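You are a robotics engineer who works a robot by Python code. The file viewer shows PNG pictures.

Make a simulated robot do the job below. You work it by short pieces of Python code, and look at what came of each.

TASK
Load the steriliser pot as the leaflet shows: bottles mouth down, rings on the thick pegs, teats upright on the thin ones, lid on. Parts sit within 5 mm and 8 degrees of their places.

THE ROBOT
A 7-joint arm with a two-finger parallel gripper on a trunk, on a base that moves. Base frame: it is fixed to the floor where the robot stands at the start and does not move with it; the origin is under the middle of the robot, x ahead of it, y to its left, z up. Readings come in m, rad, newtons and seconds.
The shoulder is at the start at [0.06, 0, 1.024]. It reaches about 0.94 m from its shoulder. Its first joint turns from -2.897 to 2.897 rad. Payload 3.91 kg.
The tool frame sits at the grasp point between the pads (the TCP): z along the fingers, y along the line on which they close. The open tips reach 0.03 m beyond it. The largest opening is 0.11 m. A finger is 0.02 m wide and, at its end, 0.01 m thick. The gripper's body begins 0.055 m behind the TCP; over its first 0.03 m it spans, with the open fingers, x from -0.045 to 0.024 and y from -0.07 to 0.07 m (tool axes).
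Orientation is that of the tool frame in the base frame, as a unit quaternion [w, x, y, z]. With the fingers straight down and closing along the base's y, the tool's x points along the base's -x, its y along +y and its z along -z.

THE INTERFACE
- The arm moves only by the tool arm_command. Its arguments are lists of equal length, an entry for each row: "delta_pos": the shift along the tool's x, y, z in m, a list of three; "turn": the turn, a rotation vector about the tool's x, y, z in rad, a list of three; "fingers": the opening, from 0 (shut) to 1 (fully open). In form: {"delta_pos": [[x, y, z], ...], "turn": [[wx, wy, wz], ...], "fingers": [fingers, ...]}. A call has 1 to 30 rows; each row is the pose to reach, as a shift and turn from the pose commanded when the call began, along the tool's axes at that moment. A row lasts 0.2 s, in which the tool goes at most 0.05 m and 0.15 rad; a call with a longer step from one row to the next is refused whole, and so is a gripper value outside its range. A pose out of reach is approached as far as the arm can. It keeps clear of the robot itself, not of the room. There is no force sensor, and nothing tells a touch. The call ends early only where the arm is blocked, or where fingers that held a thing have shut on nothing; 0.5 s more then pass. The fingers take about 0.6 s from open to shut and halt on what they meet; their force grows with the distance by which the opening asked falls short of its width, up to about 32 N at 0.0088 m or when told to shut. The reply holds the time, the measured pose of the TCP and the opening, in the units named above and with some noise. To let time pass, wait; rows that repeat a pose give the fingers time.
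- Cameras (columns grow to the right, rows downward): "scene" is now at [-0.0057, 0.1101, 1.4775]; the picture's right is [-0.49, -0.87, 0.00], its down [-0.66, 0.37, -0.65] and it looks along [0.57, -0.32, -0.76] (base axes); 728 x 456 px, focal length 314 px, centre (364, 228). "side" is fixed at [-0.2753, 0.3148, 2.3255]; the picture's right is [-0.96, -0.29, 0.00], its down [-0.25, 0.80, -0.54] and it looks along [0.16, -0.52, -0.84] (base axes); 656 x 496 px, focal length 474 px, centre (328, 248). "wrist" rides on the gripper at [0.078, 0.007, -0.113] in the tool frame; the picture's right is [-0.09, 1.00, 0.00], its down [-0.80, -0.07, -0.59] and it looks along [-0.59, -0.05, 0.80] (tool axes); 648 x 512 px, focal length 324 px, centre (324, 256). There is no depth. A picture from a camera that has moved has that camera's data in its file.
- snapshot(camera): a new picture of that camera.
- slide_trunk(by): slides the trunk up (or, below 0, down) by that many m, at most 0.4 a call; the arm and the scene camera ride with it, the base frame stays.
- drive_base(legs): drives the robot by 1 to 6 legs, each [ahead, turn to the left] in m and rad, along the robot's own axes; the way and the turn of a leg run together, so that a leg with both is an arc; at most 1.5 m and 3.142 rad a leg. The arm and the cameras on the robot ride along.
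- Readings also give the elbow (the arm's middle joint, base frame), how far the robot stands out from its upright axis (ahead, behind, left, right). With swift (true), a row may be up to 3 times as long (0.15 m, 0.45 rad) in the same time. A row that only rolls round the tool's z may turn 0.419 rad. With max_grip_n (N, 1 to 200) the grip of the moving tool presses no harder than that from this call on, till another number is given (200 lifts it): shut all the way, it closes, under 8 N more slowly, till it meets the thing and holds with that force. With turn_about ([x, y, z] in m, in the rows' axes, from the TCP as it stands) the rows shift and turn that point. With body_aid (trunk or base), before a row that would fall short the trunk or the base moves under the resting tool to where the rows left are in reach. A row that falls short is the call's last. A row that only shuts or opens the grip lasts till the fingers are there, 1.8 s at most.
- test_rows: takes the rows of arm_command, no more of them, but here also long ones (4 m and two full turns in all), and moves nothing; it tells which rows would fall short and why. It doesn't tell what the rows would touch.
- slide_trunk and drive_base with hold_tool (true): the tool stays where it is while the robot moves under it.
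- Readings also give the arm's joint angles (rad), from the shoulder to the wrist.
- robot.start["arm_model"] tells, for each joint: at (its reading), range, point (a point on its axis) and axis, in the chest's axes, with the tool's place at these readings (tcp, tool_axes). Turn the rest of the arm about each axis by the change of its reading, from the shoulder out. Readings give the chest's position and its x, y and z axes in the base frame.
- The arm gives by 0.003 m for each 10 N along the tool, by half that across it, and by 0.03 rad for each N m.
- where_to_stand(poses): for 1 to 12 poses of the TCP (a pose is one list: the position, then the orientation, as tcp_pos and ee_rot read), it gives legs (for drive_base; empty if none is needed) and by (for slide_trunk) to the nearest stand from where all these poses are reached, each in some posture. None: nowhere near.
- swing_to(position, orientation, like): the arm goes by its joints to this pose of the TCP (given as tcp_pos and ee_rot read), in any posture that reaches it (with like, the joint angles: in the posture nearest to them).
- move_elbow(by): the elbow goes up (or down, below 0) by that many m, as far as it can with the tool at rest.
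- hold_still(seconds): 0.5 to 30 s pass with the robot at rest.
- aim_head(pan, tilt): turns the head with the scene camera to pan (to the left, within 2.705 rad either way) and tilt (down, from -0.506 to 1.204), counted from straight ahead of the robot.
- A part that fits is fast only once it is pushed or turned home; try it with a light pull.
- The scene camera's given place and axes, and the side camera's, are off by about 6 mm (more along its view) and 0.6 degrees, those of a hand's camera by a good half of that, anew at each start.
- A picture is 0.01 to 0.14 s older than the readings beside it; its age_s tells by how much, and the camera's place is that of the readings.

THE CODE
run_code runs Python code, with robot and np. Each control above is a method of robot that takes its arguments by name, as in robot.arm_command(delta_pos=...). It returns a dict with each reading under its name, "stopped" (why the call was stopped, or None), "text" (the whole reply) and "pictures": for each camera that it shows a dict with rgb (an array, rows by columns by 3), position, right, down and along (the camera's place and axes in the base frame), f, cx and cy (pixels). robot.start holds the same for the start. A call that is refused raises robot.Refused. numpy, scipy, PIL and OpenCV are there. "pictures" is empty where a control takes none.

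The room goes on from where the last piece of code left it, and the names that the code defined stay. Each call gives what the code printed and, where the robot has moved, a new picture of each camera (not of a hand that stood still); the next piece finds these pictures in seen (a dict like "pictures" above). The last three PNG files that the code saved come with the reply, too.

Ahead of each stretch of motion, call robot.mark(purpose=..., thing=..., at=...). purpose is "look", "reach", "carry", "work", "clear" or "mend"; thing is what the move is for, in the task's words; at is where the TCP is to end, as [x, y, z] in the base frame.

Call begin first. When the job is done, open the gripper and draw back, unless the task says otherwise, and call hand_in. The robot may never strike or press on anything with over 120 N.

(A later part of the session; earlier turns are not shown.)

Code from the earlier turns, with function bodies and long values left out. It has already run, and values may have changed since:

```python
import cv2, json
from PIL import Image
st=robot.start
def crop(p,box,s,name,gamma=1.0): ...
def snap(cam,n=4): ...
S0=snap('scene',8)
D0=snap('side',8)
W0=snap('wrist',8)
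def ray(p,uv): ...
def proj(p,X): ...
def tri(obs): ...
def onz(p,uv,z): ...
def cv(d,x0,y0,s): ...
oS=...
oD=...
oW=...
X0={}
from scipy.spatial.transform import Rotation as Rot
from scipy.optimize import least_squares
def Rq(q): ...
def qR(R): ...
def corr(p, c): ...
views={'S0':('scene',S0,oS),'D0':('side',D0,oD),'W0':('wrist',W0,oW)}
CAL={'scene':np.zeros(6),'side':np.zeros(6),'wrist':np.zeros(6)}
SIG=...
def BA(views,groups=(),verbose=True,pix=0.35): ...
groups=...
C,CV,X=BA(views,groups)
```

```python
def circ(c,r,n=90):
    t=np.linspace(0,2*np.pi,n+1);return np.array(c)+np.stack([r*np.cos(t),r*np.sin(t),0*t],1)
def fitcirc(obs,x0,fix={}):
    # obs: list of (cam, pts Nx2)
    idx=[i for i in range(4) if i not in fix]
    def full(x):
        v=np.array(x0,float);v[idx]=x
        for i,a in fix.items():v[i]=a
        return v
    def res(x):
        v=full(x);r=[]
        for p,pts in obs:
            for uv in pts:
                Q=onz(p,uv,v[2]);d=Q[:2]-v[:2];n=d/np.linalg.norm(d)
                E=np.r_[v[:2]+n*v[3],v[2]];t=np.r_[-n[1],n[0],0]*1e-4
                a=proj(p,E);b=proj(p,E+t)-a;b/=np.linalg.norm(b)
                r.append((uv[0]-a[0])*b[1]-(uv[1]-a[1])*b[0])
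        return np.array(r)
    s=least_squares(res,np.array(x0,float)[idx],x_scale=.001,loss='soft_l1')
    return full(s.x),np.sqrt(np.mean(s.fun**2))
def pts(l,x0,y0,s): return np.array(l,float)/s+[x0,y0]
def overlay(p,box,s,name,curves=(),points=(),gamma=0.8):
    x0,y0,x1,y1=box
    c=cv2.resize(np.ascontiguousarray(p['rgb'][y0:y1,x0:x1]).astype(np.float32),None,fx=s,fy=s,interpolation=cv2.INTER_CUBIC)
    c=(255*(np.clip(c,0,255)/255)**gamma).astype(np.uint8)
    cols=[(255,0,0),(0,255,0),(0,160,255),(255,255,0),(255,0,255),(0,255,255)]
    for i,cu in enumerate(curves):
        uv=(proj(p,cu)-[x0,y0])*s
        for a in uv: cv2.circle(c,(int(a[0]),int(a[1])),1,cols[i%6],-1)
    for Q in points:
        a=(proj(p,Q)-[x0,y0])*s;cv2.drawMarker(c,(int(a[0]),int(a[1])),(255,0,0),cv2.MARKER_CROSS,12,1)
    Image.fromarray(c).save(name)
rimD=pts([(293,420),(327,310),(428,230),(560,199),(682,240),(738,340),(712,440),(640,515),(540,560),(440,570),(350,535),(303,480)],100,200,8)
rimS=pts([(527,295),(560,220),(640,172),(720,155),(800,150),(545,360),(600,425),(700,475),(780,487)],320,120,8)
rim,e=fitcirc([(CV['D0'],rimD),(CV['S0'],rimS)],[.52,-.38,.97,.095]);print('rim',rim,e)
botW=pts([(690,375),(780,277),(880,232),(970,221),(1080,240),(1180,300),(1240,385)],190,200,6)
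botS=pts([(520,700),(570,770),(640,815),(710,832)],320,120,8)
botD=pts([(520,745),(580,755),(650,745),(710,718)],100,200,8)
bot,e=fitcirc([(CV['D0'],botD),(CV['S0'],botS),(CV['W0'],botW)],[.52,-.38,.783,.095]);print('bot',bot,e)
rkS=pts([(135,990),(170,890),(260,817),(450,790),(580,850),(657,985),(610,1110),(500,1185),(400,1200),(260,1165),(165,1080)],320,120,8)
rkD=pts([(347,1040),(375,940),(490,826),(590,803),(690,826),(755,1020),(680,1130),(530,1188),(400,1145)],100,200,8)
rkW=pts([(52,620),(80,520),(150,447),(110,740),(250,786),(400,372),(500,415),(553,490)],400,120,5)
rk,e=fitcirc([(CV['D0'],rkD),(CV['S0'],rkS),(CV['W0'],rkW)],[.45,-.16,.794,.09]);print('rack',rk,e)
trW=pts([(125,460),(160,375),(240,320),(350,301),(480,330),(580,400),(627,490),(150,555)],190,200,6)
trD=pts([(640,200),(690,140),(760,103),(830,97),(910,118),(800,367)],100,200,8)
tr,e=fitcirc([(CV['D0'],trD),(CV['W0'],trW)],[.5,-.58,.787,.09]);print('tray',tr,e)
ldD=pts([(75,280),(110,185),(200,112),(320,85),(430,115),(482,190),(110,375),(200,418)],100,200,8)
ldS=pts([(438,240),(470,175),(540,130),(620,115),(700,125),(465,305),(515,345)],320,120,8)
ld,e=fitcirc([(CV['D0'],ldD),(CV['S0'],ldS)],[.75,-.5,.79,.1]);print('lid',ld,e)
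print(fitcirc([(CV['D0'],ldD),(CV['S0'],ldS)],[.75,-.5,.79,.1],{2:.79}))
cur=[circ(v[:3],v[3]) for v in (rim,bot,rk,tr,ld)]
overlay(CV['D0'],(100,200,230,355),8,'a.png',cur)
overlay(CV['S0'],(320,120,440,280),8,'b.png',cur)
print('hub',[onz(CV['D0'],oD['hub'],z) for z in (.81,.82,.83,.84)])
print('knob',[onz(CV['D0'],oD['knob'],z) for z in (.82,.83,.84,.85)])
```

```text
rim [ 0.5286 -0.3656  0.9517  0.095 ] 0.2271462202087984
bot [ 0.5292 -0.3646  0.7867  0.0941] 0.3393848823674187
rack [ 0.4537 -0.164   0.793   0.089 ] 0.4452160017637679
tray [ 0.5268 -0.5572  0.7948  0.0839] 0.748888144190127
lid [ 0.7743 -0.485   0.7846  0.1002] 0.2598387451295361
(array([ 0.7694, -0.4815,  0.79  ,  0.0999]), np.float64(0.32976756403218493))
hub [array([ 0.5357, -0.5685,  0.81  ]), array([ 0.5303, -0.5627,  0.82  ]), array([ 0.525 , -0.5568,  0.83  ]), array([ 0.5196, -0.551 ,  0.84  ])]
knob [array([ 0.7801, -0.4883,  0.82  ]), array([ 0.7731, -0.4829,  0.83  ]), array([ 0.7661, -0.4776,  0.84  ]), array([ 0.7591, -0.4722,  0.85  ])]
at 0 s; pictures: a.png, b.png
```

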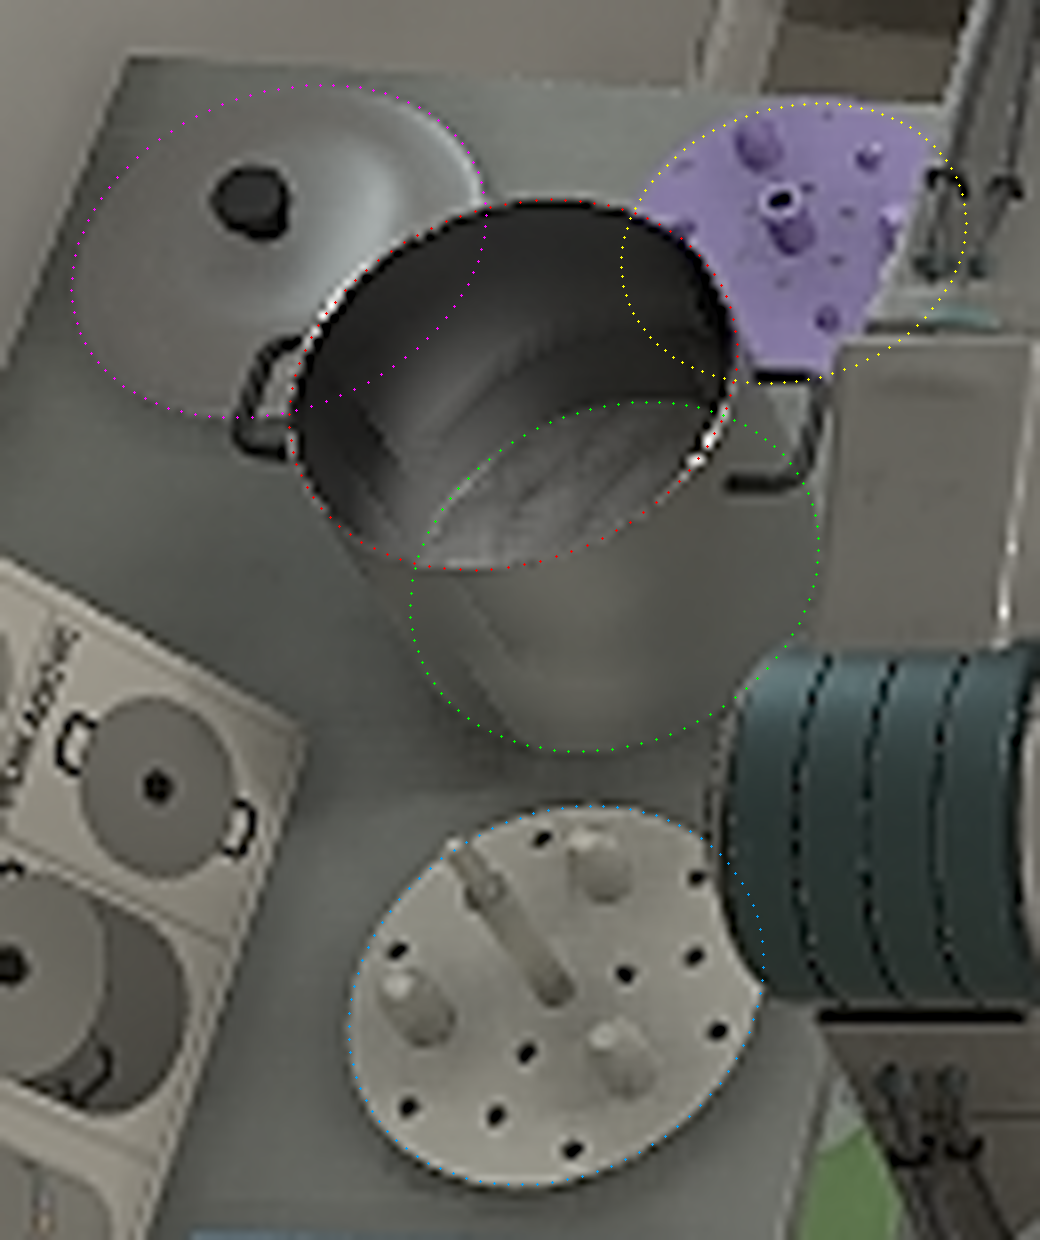

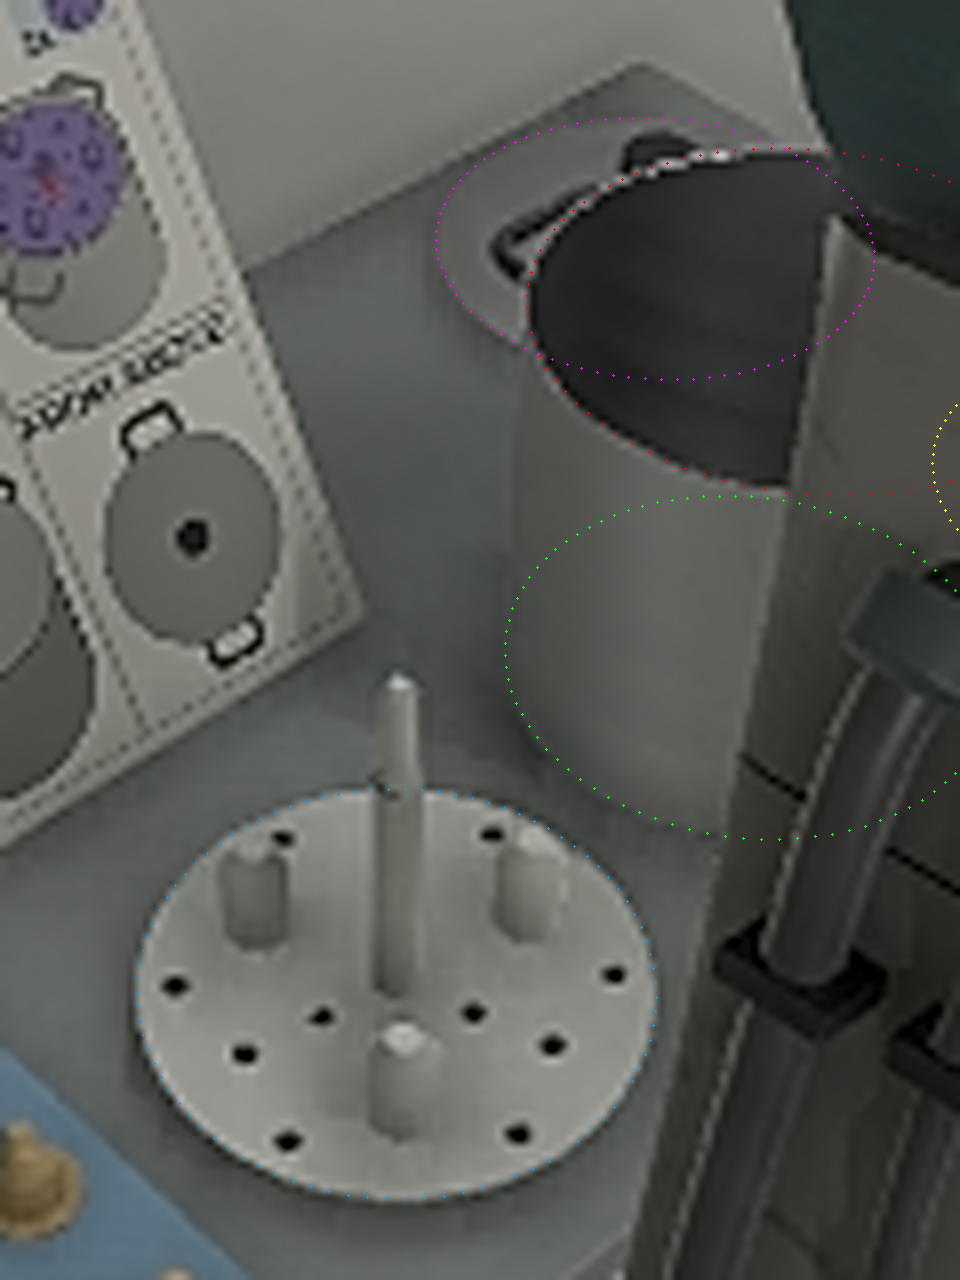

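```python
TL,r=tri([(CV['S0'],pts([(57,447)],170,90,6)[0]),(CV['D0'],pts([(40,945)],0,190,5)[0])]);print(TL,r)
TR,r=tri([(CV['S0'],pts([(957,66)],170,90,6)[0]),(CV['D0'],pts([(332,303)],0,190,5)[0])]);print(TR,r)
BR,r=tri([(CV['S0'],pts([(1172,642)],170,90,6)[0]),(CV['D0'],pts([(692,510)],0,190,5)[0])]);print(BR,r)
BL=TL+BR-TR
print(BL,np.linalg.norm(TR-TL),np.linalg.norm(TR-BR))
def rectify(p,name,box=(0,0,1,1),ppm=3500):
    w=np.linalg.norm(TR-TL);h=np.linalg.norm(TR-BR)
    u=np.linspace(box[0],box[2],int(w*ppm*(box[2]-box[0])));v=np.linspace(box[1],box[3],int(h*ppm*(box[3]-box[1])))
    U,V=np.meshgrid(u,v);Q=TL+U[...,None]*(TR-TL)+V[...,None]*(BR-TR)
    uv=(proj(p,Q)-.5).astype(np.float32)
    c=cv2.remap(p['rgb'].astype(np.float32),uv[...,0],uv[...,1],cv2.INTER_LANCZOS4)
    Image.fromarray(np.clip(c*1.6,0,255).astype(np.uint8)).save(name)
rectify(CV['S0'],'a.png');rectify(CV['D0'],'b.png')
```

```text
[0.6834 0.1916 1.0412] [[0.2, -0.2], [-0.0, 0.2]]
[ 0.7691 -0.2154  1.045 ] [[0.4, -0.1], [-0.3, 0.3]]
[ 0.6264 -0.2473  0.7825] [[-0.1, 0.0], [0.1, -0.1]]
[0.5407 0.1597 0.7787] 0.4159408167046419 0.30047934463734116
at 0 s; pictures: a.png, b.png
```

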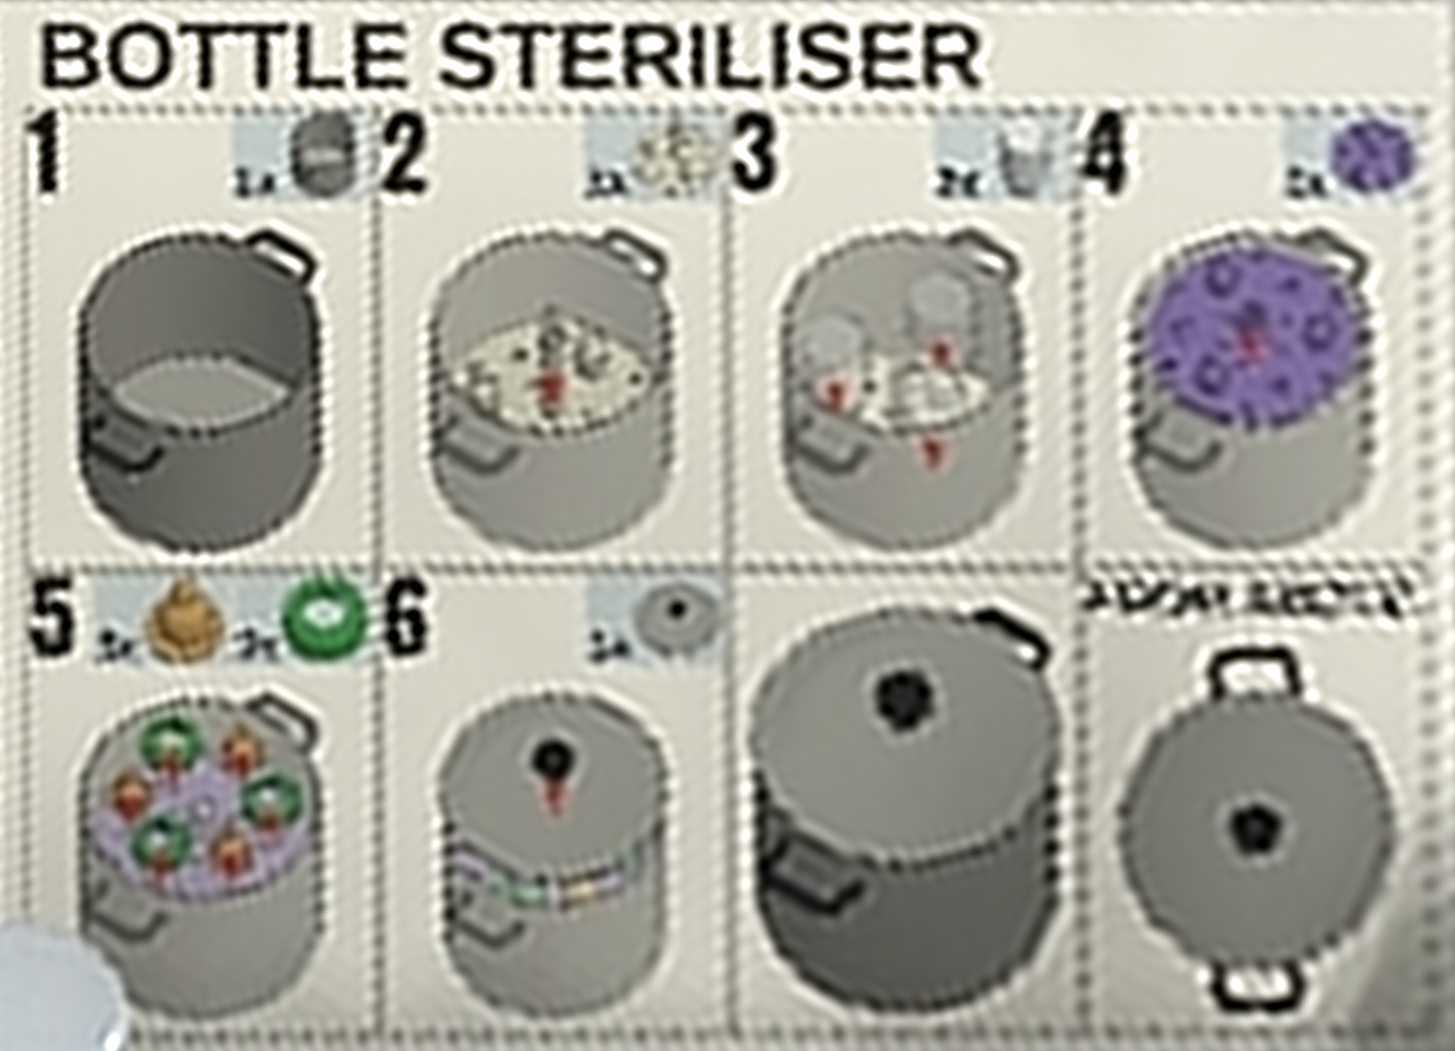

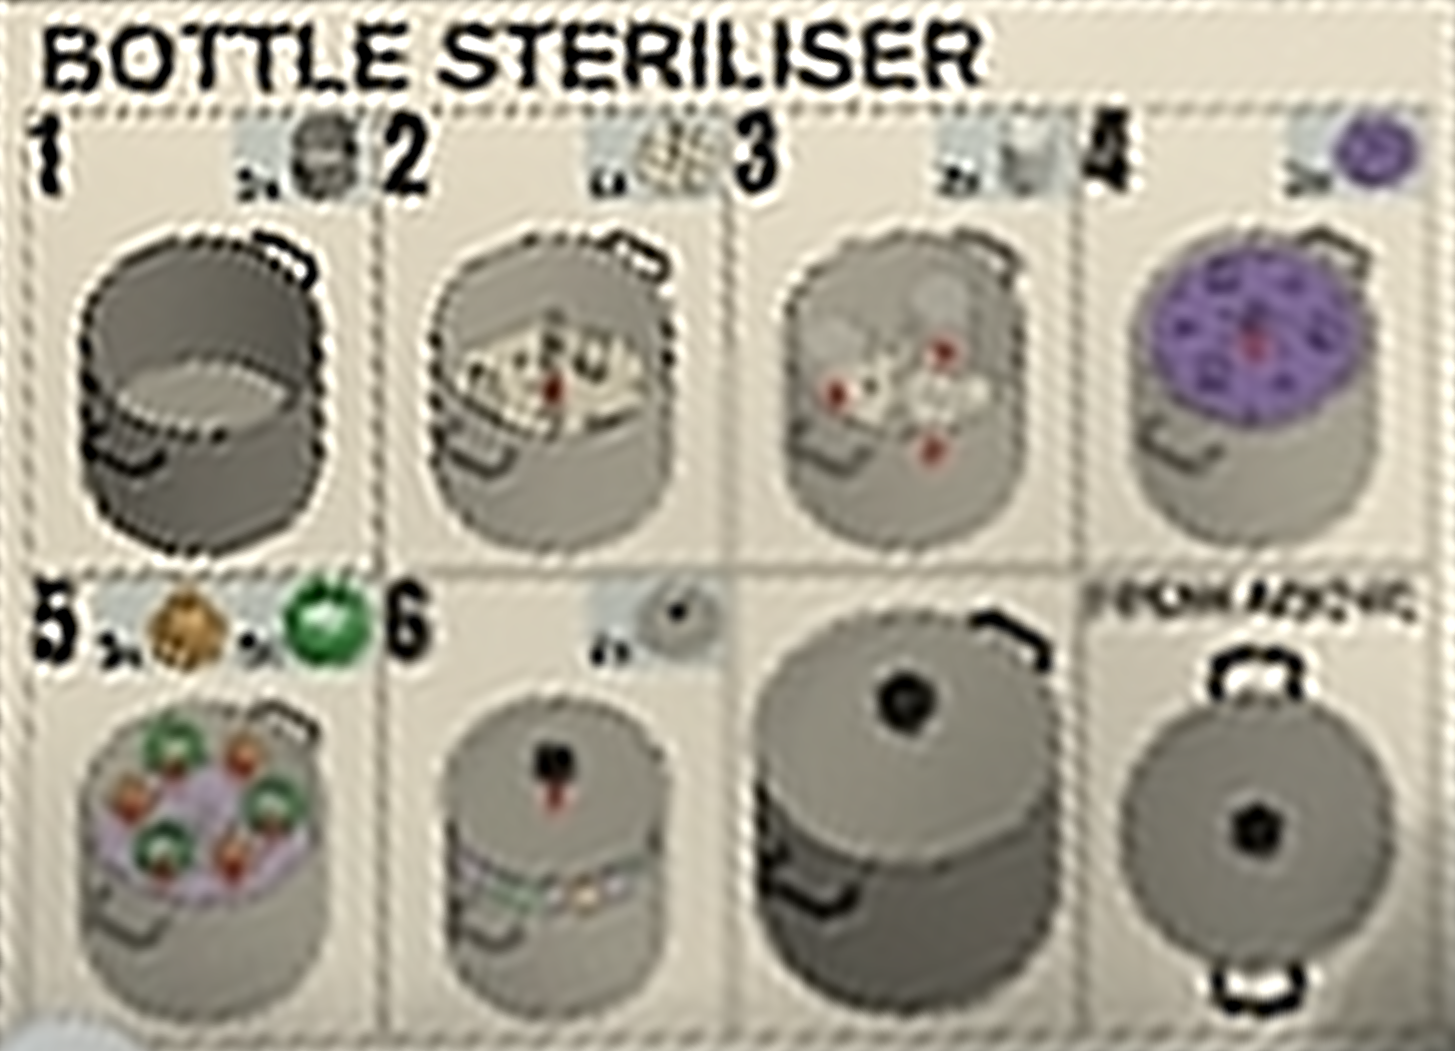

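```python
R0=np.diag([-1.,1,-1])
def Ry(deg): return Rot.from_euler('z',deg,degrees=True).as_matrix()@R0
def pose(p,deg): return list(map(float,p))+list(map(float,qR(Ry(deg))))
PS=[pose([.774,-.485,.84],0),pose([.774,-.485,1.03],0),pose([.527,-.557,.83],0),pose([.474,.148,.89],14),pose([.474,.148,1.08],14),pose([.329,.111,.89],14),pose([.51,0,.82],14),pose([.367,-.037,.82],14),pose([.454,-.163,.94],14),pose([.454,-.163,1.13],14),pose([.529,-.365,1.13],0),pose([.529,-.365,.90],0)]
r=robot.where_to_stand(poses=PS);print(r['text'])
r=robot.where_to_stand(poses=PS[2:]);print(r['text'])
D=CV['D0'];W=CV['W0'];S=CV['S0']
print('cart corners',[onz(D,uv,.783) for uv in pts([(162,1130),(905,1198),(582,85)],0,190,5)])
print('front edge',[onz(W,uv,.783) for uv in [(224,243),(376,200),(400,193),(648,123)]])
crop(D0,(170,330,380,496),6,'a.png',0.7)
crop(W0,(280,0,648,220),4,'b.png',0.6)
crop(S0,(230,300,560,456),4,'c.png',0.6)
```

```text
legs: [[0.0, -1.326], [0.3092, 0.0], [0.0, 1.326]]
by: 0.1
legs: [[0.0, -1.571], [0.15, 0.0], [0.0, 1.571]]
by: 0.0
cart corners [array([0.7268, 0.2433, 0.783 ]), array([0.2595, 0.1429, 0.783 ]), array([ 0.9085, -0.5696,  0.783 ])]
front edge [array([ 0.4304, -0.5926,  0.783 ]), array([ 0.367, -0.313,  0.783]), array([ 0.3576, -0.2733,  0.783 ]), array([0.2772, 0.0825, 0.783 ])]
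at 0 s; pictures: scene, wrist, side, a.png, b.png, c.png
```

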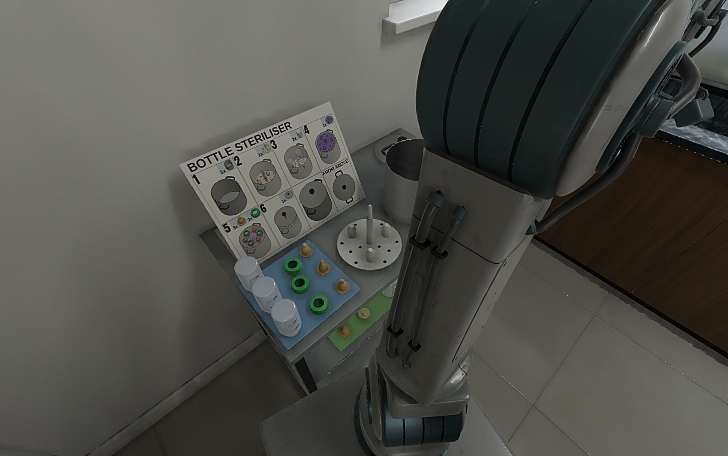

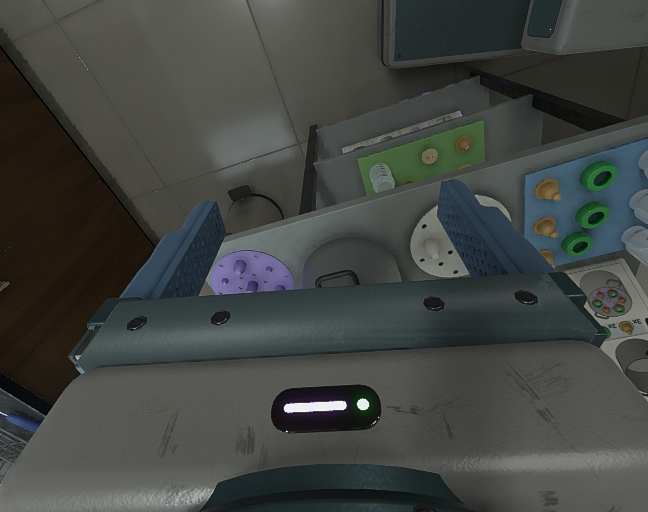

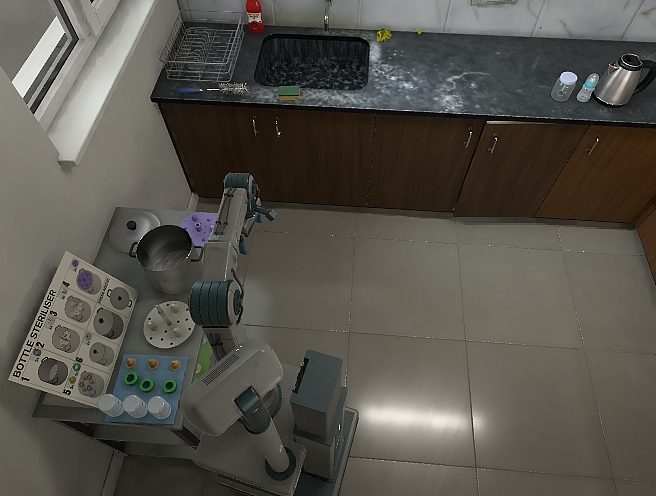

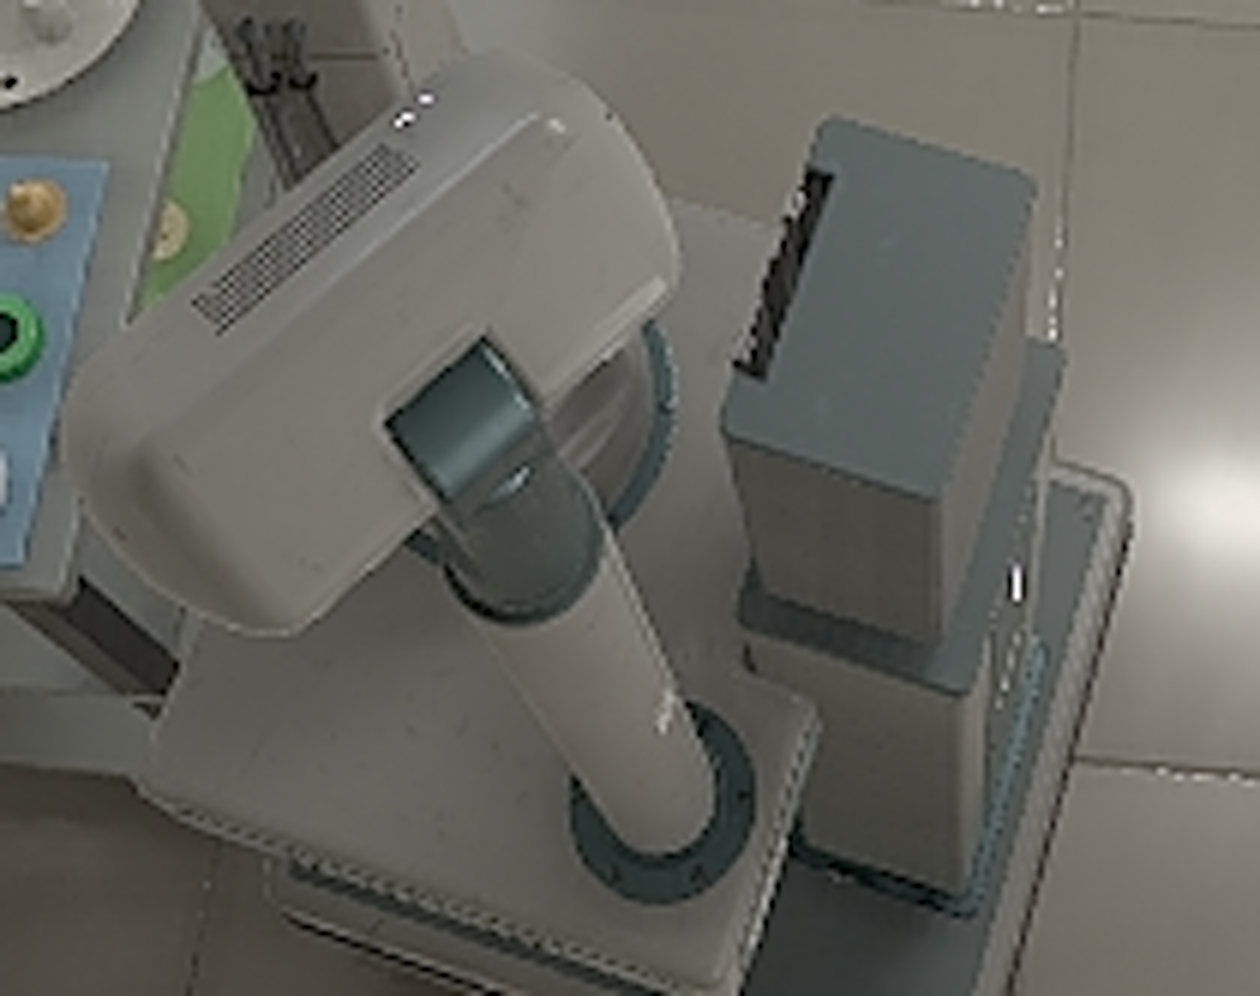

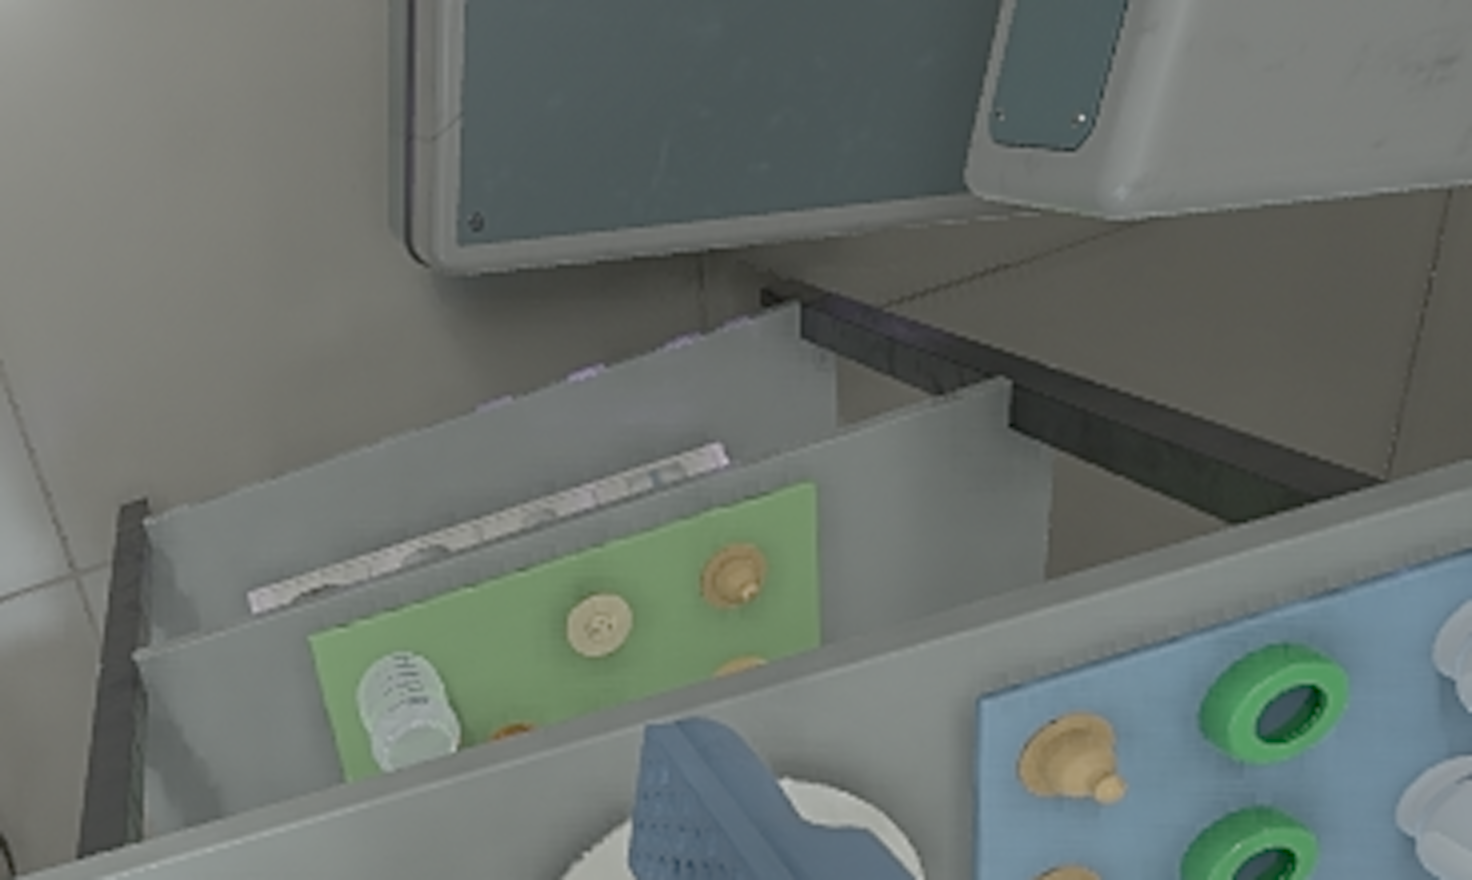

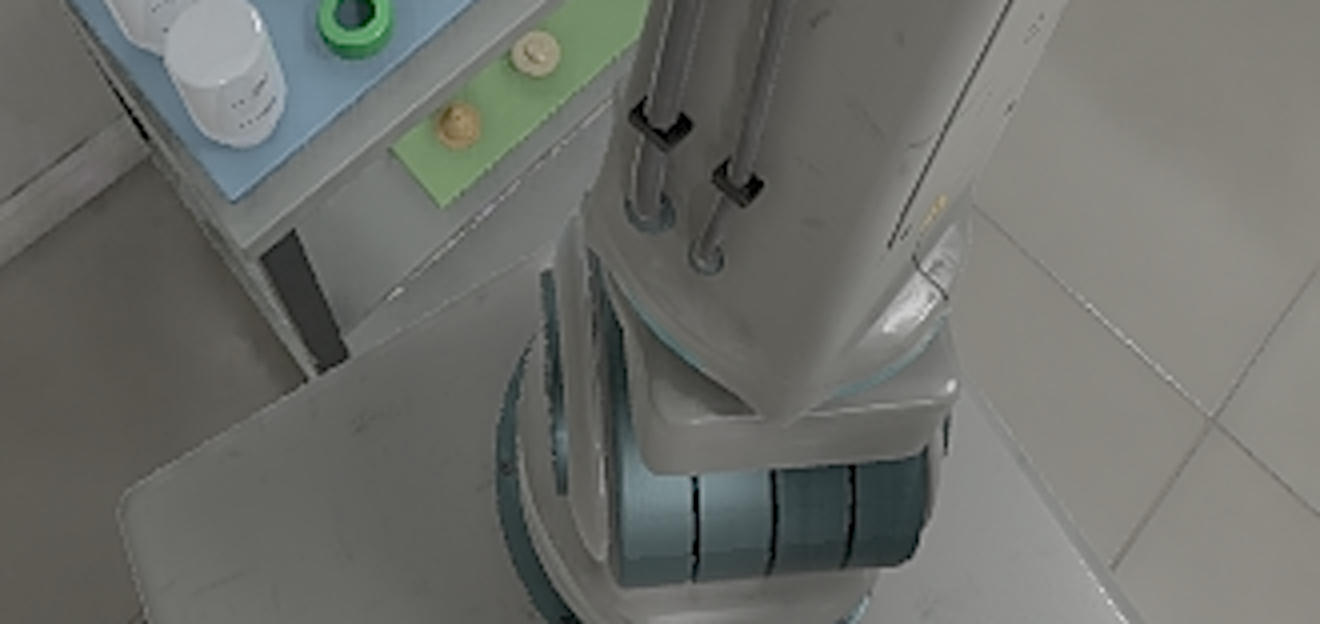

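```python
from scipy.optimize import minimize
for z in (.15,.2,.25,.3): print(z,onz(W,(386,67),z),onz(D,(358,410),z))
print('leg feet',onz(W,(471,73),0),onz(W,(312,126),0))
a=np.radians(12.8);nn=np.array([np.cos(a),np.sin(a)]);ss=np.array([np.sin(a),-np.cos(a)])
def cartdist(p):
    n=p@nn;s=p@ss
    dn=np.maximum(.2846-n,0);ds=np.maximum(np.maximum(-.083-s,s-.76),0)
    return np.where((dn>0)|(ds>0),np.hypot(dn,ds),-np.minimum(n-.2846,s+.083))
t=np.linspace(-.25,.25,21)
foot=np.array([[u,v] for u in t for v in(-.255,.255)]+[[v,u] for u in t for v in(-.25,.25)])
def sim(legs,N=20):
    x=np.zeros(3);out=[]
    for L,T in legs:
        for i in range(N):
            h=x[2]+T/N/2;x=x+[L/N*np.cos(h),L/N*np.sin(h),T/N];out.append(x)
    return np.array(out)
def clr(path):
    return np.array([cartdist(x[:2]+foot@np.array([[np.cos(x[2]),np.sin(x[2])],[-np.sin(x[2]),np.cos(x[2])]])).min() for x in path])
goal=np.array([.072,-.345,a])
need=np.r_[np.minimum(.009+.006*np.arange(20),.07),[.07]*20,np.minimum(.035+.005*np.arange(20),.07)[::-1]]
for x0 in ([-.3,.6,0,-1.2,.4,.8],[-.25,-.6,.2,-.2,.4,1],[-.3,.7,-.3,-.6,.5,.1],[-.2,0,0,-.9,.4,1.1]):
    s=minimize(lambda x:np.sum(np.sqrt(x[0::2]**2+(.3*x[1::2])**2+1e-6)),x0,constraints=[{'type':'eq','fun':lambda x:sim(x.reshape(-1,2))[-1]-goal},{'type':'ineq','fun':lambda x:clr(sim(x.reshape(-1,2)))-need}],method='SLSQP')
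    print(s.success,s.fun,s.x,clr(sim(s.x.reshape(-1,2)))[::6])
```

```text
0.15 [ 0.2496 -0.2019  0.15  ] [-0.2409 -0.2364  0.15  ]
0.2 [ 0.2434 -0.2097  0.2   ] [-0.2417 -0.2237  0.2   ]
0.25 [ 0.2373 -0.2176  0.25  ] [-0.2425 -0.211   0.25  ]
0.3 [ 0.2312 -0.2254  0.3   ] [-0.2433 -0.1983  0.3   ]
leg feet [0.312  0.1157 0.    ] [ 0.4387 -0.4527  0.    ]
True 1.4944586837213456 [-0.3711 -0.5325  0.2353 -1.0261  0.4564  1.782 ] [0.0238 0.1071 0.1816 0.2586 0.2224 0.2344 0.2756 0.278  0.1526 0.0658]
False 11.481959594979676 [-4.8278 13.0608  3.1106 -9.2427  0.2021 -3.5946] [ 0.1912 -0.311   0.379  -0.0548 -0.2656  0.4369 -0.2618 -0.0123 -0.0275 -0.0573]
True 1.6016135183738547 [-0.3836  1.619  -0.2499 -1.5143  0.4628  0.1187] [0.0392 0.0956 0.1549 0.2564 0.2443 0.2975 0.439  0.4092 0.2791 0.1491]
True 1.4649462215578544 [-0.2958  1.9494 -0.3255 -0.814   0.2955 -0.9121] [0.0375 0.0484 0.1033 0.2007 0.1971 0.1641 0.1726 0.1606 0.1048 0.0629]
at 0 s; pictures: none, as the robot has not moved
```

```python
import time
rng=np.random.default_rng(0)
foot=np.array([[u,v] for u in t[::2] for v in(-.245,.245)]+[[v,u] for u in t[::2] for v in(-.25,.25)])
best=[]
for h1 in np.arange(-1.3,1.4,.1):
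  for h2 in np.arange(-1.4,1.4,.1):
    for L2 in (-.2,-.1,0,.1,.2,.3):
        T=np.array([h1,h2-h1,a-h2]);hm=np.array([h1/2,(h1+h2)/2,(h2+a)/2]);k=np.sinc(T/2/np.pi)
        U=np.stack([np.cos(hm),np.sin(hm)])*k
        try:L=np.linalg.solve(U[:,[0,2]],goal[:2]-U[:,1]*L2)
        except: continue
        legs=np.array([[L[0],T[0]],[L2,T[1]],[L[1],T[2]]])
        c=np.sum(np.hypot(legs[:,0],.3*legs[:,1]))
        if c<1.3: best.append((c,legs))
best.sort(key=lambda b:b[0]);n=0
for c,legs in best:
    cl=clr(sim(legs,8))
    if cl[0]>.012 and cl[1]>.02 and cl[3:].min()>.035:
        print(round(c,3),legs.ravel(),cl[::2]);n+=1
        if n>8:break
```

```text
at 0 s; pictures: none, as the robot has not moved
```

```python
def search(goal,mx):
  best=[];a=goal[2]
  for h1 in np.arange(-1.3,1.4,.1):
   for h2 in np.arange(-1.5,1.4,.1):
    for L2 in (-.2,-.1,0,.1,.2,.3):
        T=np.array([h1,h2-h1,a-h2]);hm=np.array([h1/2,(h1+h2)/2,(h2+a)/2]);k=np.sinc(T/2/np.pi)
        U=np.stack([np.cos(hm),np.sin(hm)])*k
        try:L=np.linalg.solve(U[:,[0,2]],goal[:2]-U[:,1]*L2)
        except: continue
        legs=np.array([[L[0],T[0]],[L2,T[1]],[L[1],T[2]]])
        c=np.sum(np.hypot(legs[:,0],.3*legs[:,1]))
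        if c<mx: best.append((c,legs))
  best.sort(key=lambda b:b[0]);n=0
  for c,legs in best:
    cl=clr(sim(legs,8))
    if cl[0]>.010 and cl[1]>.018 and cl[3:].min()>.033:
        print(round(c,3),legs.ravel(),cl[::2]);n+=1
        if n>3:break
search(goal,1.6);print()
search(np.array([.085,-.42,a-np.pi/2]),1.3)
```

```text
1.436 [-0.3481 -0.4     0.3    -1.1     0.3464  1.7234] [0.0458 0.1151 0.1813 0.244  0.2219 0.1819 0.1896 0.2391 0.2262 0.1291 0.0615 0.0358]
1.439 [-0.3533 -0.5     0.3    -1.      0.361   1.7234] [0.0452 0.1095 0.1696 0.2303 0.2182 0.1909 0.2028 0.2454 0.2347 0.1366 0.0667 0.0376]
1.44 [-0.3448 -0.3     0.3    -1.2     0.3338  1.7234] [0.0469 0.1221 0.1922 0.2611 0.2302 0.1753 0.178  0.2299 0.2188 0.1226 0.0571 0.0342]
1.448 [-0.3613 -0.6     0.3    -0.9     0.3786  1.7234] [0.0452 0.1057 0.1604 0.2212 0.2199 0.2028 0.2181 0.2535 0.2449 0.1456 0.0728 0.0398]
at 0 s; pictures: none, as the robot has not moved
```

```python
robot.mark(purpose='look',thing='floor behind the robot',at=st['tcp_pos'])
r=robot.aim_head(pan=2.3,tilt=1.0);print(r['text'])
```

```text
time: 2.9
tcp_pos: [0.1894, -0.3873, 1.1656]
ee_rot: [0.001, 0.0, 1.0, 0.0]
width: 0.1098
joint angles: [0.442, 0.082, -0.86, 1.712, 0.063, 1.377, -1.312]
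elbow: [0.1003, -0.0506, 1.4014]
trunk travel left (down, up): [-0.469, 0.141]
robot x, y, heading: [0.0018, 0.0002, -0.002]
stands out: [0.25, 0.25, 0.279, 0.458]
chest position: [0.0004, 0.0009, 1.0244]
chest axes: [[1.0, 0.0, 0.0], [0.0, 1.0, 0.0], [0.0, 0.0, 1.0]]
head pan, tilt: [2.3, 1.0]
at 3 s; pictures: scene, wrist, side
```

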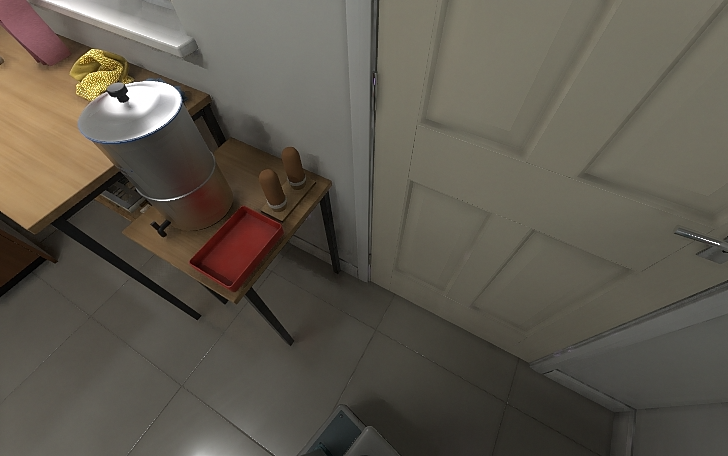

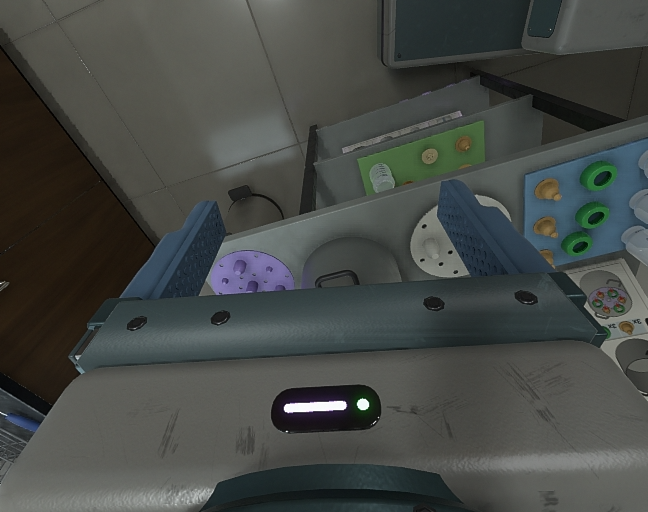

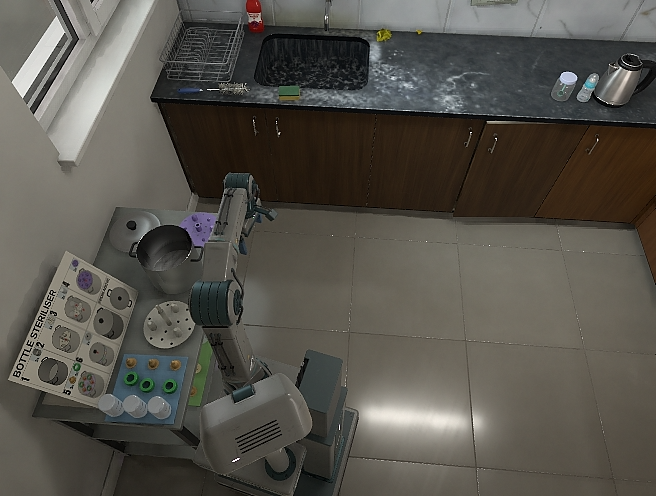

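```python
B=seen['scene']
for nm,uv in dict(leg1=(291,344),leg2=(337,272),leg3=(224,303),bigleg=(198,319),door1=(370,283),door2=(530,363),far=(52,262)).items(): print(nm,onz(B,uv,0))
for z in (.4,.45,.5,.55,.6):print(z,onz(B,(246,290),z),onz(B,(235,302),z),onz(B,(122,231),z),onz(B,(332,181),z))
print('big',onz(B,(30,230),.75))
def sweep(legs):
    P=sim(legs,10)
    return np.concatenate([x[:2]+np.array([[.25,.25],[.25,-.25],[-.25,.25],[-.25,-.25],[.24,-.46],[.1,-.46]])@np.array([[np.cos(x[2]),np.sin(x[2])],[-np.sin(x[2]),np.cos(x[2])]]) for x in P])
for legs in ([[-.3533,-.5],[.3,-1],[.361,1.7234]],[[-.3448,-.3],[.3,-1.2],[.3338,1.7234]]):
    Q=sweep(legs);print(Q.min(0),Q.max(0));print(Q[(Q[:,0]<-.5)&(Q[:,1]>0)])
```

```text
leg1 [-0.5843  0.2263  0.    ]
leg2 [-0.6774  0.6153  0.    ]
leg3 [-0.9685  0.1367  0.    ]
bigleg [-0.9939  0.0105  0.    ]
door1 [-0.5128  0.6823  0.    ]
door2 [0.2507 0.8669 0.    ]
far [-1.8189 -0.3302  0.    ]
0.4 [-0.7204  0.2357  0.4   ] [-0.7129  0.1829  0.4   ] [-1.2951  0.0563  0.4   ] [-0.854   0.8045  0.4   ]
0.45 [-0.6925  0.2342  0.45  ] [-0.6853  0.1839  0.45  ] [-1.2402  0.0632  0.45  ] [-0.8198  0.7764  0.45  ]
0.5 [-0.6646  0.2327  0.5   ] [-0.6578  0.1849  0.5   ] [-1.1854  0.0701  0.5   ] [-0.7857  0.7483  0.5   ]
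0.55 [-0.6367  0.2312  0.55  ] [-0.6302  0.1859  0.55  ] [-1.1306  0.0771  0.55  ] [-0.7515  0.7201  0.55  ]
0.6 [-0.6088  0.2298  0.6   ] [-0.6027  0.1869  0.6   ] [-1.0758  0.084   0.6   ] [-0.7173  0.692   0.6   ]
big [-1.0995 -0.0594  0.75  ]
[-0.678  -0.8513] [0.4083 0.4258]
[[-0.6607  0.0057]
 [-0.6416  0.0225]
 [-0.6209  0.0374]
 [-0.5988  0.0501]
 [-0.5756  0.0606]
 [-0.5514  0.0687]
 [-0.5266  0.0743]
 [-0.5013  0.0774]]
[-0.6524 -0.8516] [0.4083 0.371 ]
[[-0.5046  0.364 ]
 [-0.5689  0.0083]
 [-0.5443  0.0255]
 [-0.5179  0.0396]]
at 3 s; pictures: none, as the robot has not moved
```

```python
def tabdist(p):
    n=p@nn;s=p@ss
    dn=np.maximum(n+.51,0);ds=np.maximum(s+.30,0)
    return np.where((dn>0)|(ds>0),np.hypot(dn,ds),np.maximum(n+.51,s+.30))
foot=np.array([[u,v] for u in t for v in(-.245,.245)]+[[v,u] for u in t*.98 for v in(-.25,.25)])
def clr2(path):
    c,s=np.cos(path[:,2])[:,None],np.sin(path[:,2])[:,None]
    Q=np.stack([path[:,:1]+c*foot[:,0]-s*foot[:,1],path[:,1:2]+s*foot[:,0]+c*foot[:,1]],-1)
    return cartdist(Q).min(1),tabdist(Q).min(1)
goal=np.array([.070,-.335,a])
out=[];t0=time.time()
for nl in (3,4):
  need=np.r_[.012,.02,.028,[.036]*(8*nl-3)]
  for it in range(25):
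    x0=np.c_[rng.uniform(-.3,.3,nl),rng.uniform(-1,1,nl)];x0[0,0]=-.2;x0[-1,0]=.3
    s=minimize(lambda x:np.sum(np.sqrt(x[0::2]**2+(.3*x[1::2])**2+1e-6)),x0.ravel(),bounds=[(-.8,.8),(-2.2,2.2)]*nl,constraints=[{'type':'eq','fun':lambda x:sim(x.reshape(-1,2),8)[-1]-goal},{'type':'ineq','fun':lambda x:(lambda c:np.r_[c[0]-need,c[1]-.07])(clr2(sim(x.reshape(-1,2),8)))}],method='SLSQP',options={'maxiter':60})
    if s.success: out.append((round(s.fun,3),tuple(np.round(s.x,3))))
for o in sorted(dict(out).items())[:10]:
    c=clr2(sim(np.reshape(o[1],(-1,2))));print(o[0],np.array(o[1]),c[0][6:].min().round(3),c[1].min().round(3))
print(time.time()-t0)
```

```text
1.327 [-0.195  1.581 -0.28  -0.14  -0.038 -0.833  0.253 -0.384] 0.034 0.195
1.328 [-0.253 -0.047 -0.01  -0.863  0.224 -0.423  0.306  1.556] 0.036 0.07
1.329 [-0.196  1.589 -0.258 -0.035 -0.076 -0.816  0.255 -0.515] 0.034 0.195
1.406 [-0.216  1.886 -0.354 -0.669  0.257 -0.993] 0.028 0.198
1.422 [-0.268 -0.551  0.219 -1.166  0.379  1.941] 0.036 0.07
1.636 [-0.445  0.844  0.101 -1.835  0.431  1.214] 0.042 0.058
1.637 [-0.358  0.669  0.18  -2.037  0.344  1.592] 0.04 0.049
1.649 [-0.024  0.213 -0.348  1.635 -0.353  0.117  0.342 -1.742] 0.028 0.182
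6.604552507400513
at 3 s; pictures: none, as the robot has not moved
```

```python
f=lambda x:sim([[-.23,0],[0,-.9],[x[0],-.42],[x[1],a+1.32]])[-1,:2]-goal[:2]
x=least_squares(f,[.2,.3]).x
legs=[[-.23,0],[0,-.9],[float(x[0]),-.42],[float(x[1]),float(a+1.32)]]
c=clr2(sim(legs));print(legs,c[0][6:].min(),c[1].min())
robot.mark(purpose='reach',thing='steriliser pot and its parts',at=[.34,-.67,1.166])
r=robot.drive_base(legs=legs);print(r['text'])
if not r['stopped']:
    r=robot.aim_head(pan=-.17,tilt=.95)
```

```text
[[-0.23, 0], [0, -0.9], [0.24496856479238893, -0.42], [0.2487324727297381, 1.5434021442552743]] 0.026915450019073694 0.08417700961735694
time: 12.1
tcp_pos: [0.3542, -0.6631, 1.1645]
ee_rot: [0.0, -0.123, 0.992, 0.0]
width: 0.1098
joint angles: [0.442, 0.082, -0.86, 1.712, 0.063, 1.375, -1.312]
elbow: [0.1818, -0.3554, 1.403]
trunk travel left (down, up): [-0.469, 0.141]
robot x, y, heading: [0.0734, -0.33, 0.245]
stands out: [0.25, 0.253, 0.279, 0.458]
chest position: [0.0745, -0.3323, 1.0232]
chest axes: [[0.97, 0.2433, -0.0002], [-0.2433, 0.97, 0.0001], [0.0002, 0.0, 1.0]]
head pan, tilt: [2.3, 1.0]
cut short: leg 4
at 15 s; pictures: scene, wrist, side
```

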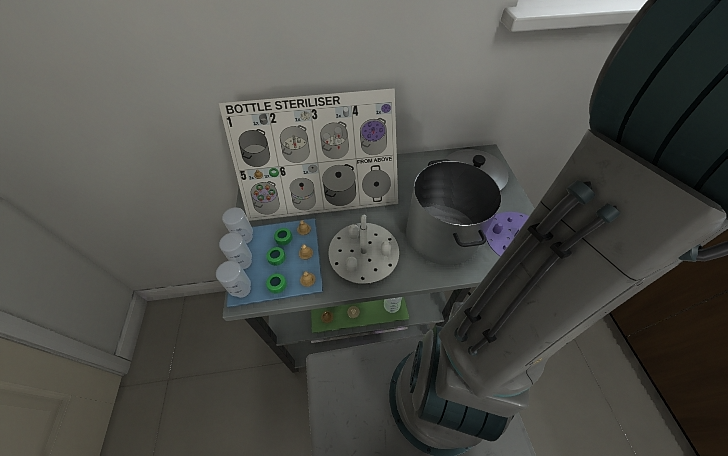

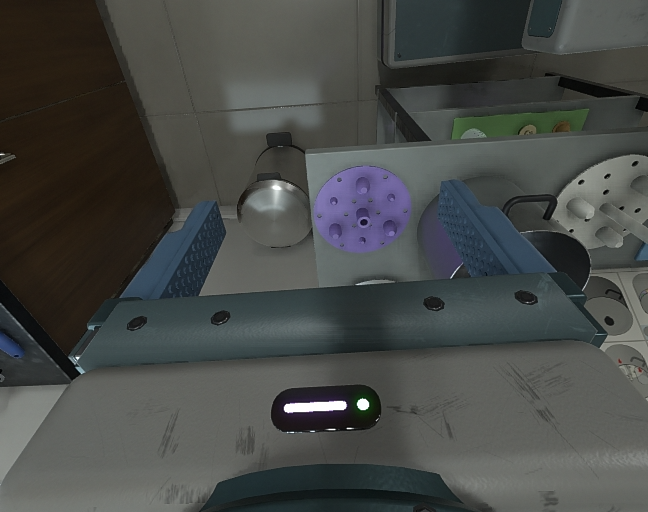

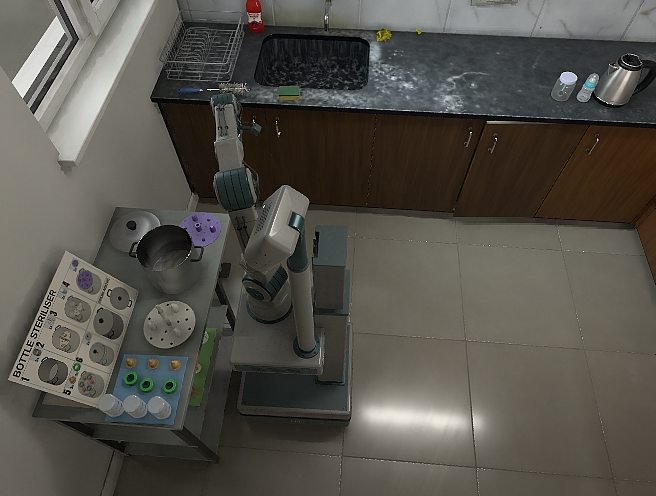

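```python
last=r;print(r['text'])
S1=snap('scene',8); D1=snap('side',8); W1=snap('wrist',8)
g=lambda p:cv2.cvtColor(p['rgb'].astype(np.float32),cv2.COLOR_RGB2GRAY)
print('cart shift px',cv2.phaseCorrelate(g(D0)[240:432,20:180],g(D1)[240:432,20:180]))
crop(S1,(205,195,335,315),9,'a.png',0.8)
crop(S1,(320,135,540,295),6,'b.png',0.7)
crop(W1,(300,140,440,270),8,'c.png',0.8)
```

```text
time: 14.8
tcp_pos: [0.354, -0.6631, 1.1646]
ee_rot: [0.0, -0.123, 0.992, 0.0]
width: 0.1098
joint angles: [0.442, 0.082, -0.859, 1.712, 0.063, 1.375, -1.312]
elbow: [0.1818, -0.3554, 1.403]
trunk travel left (down, up): [-0.469, 0.141]
robot x, y, heading: [0.0734, -0.33, 0.245]
stands out: [0.25, 0.253, 0.258, 0.458]
chest position: [0.0743, -0.3324, 1.0232]
chest axes: [[0.97, 0.2432, 0.0], [-0.2432, 0.97, 0.0], [0.0, 0.0, 1.0]]
head pan, tilt: [-0.169, 0.949]
cart shift px ((-0.01764805581082385, 0.02759521233295459), 0.9647995313163846)
at 15 s; pictures: a.png, b.png, c.png
```

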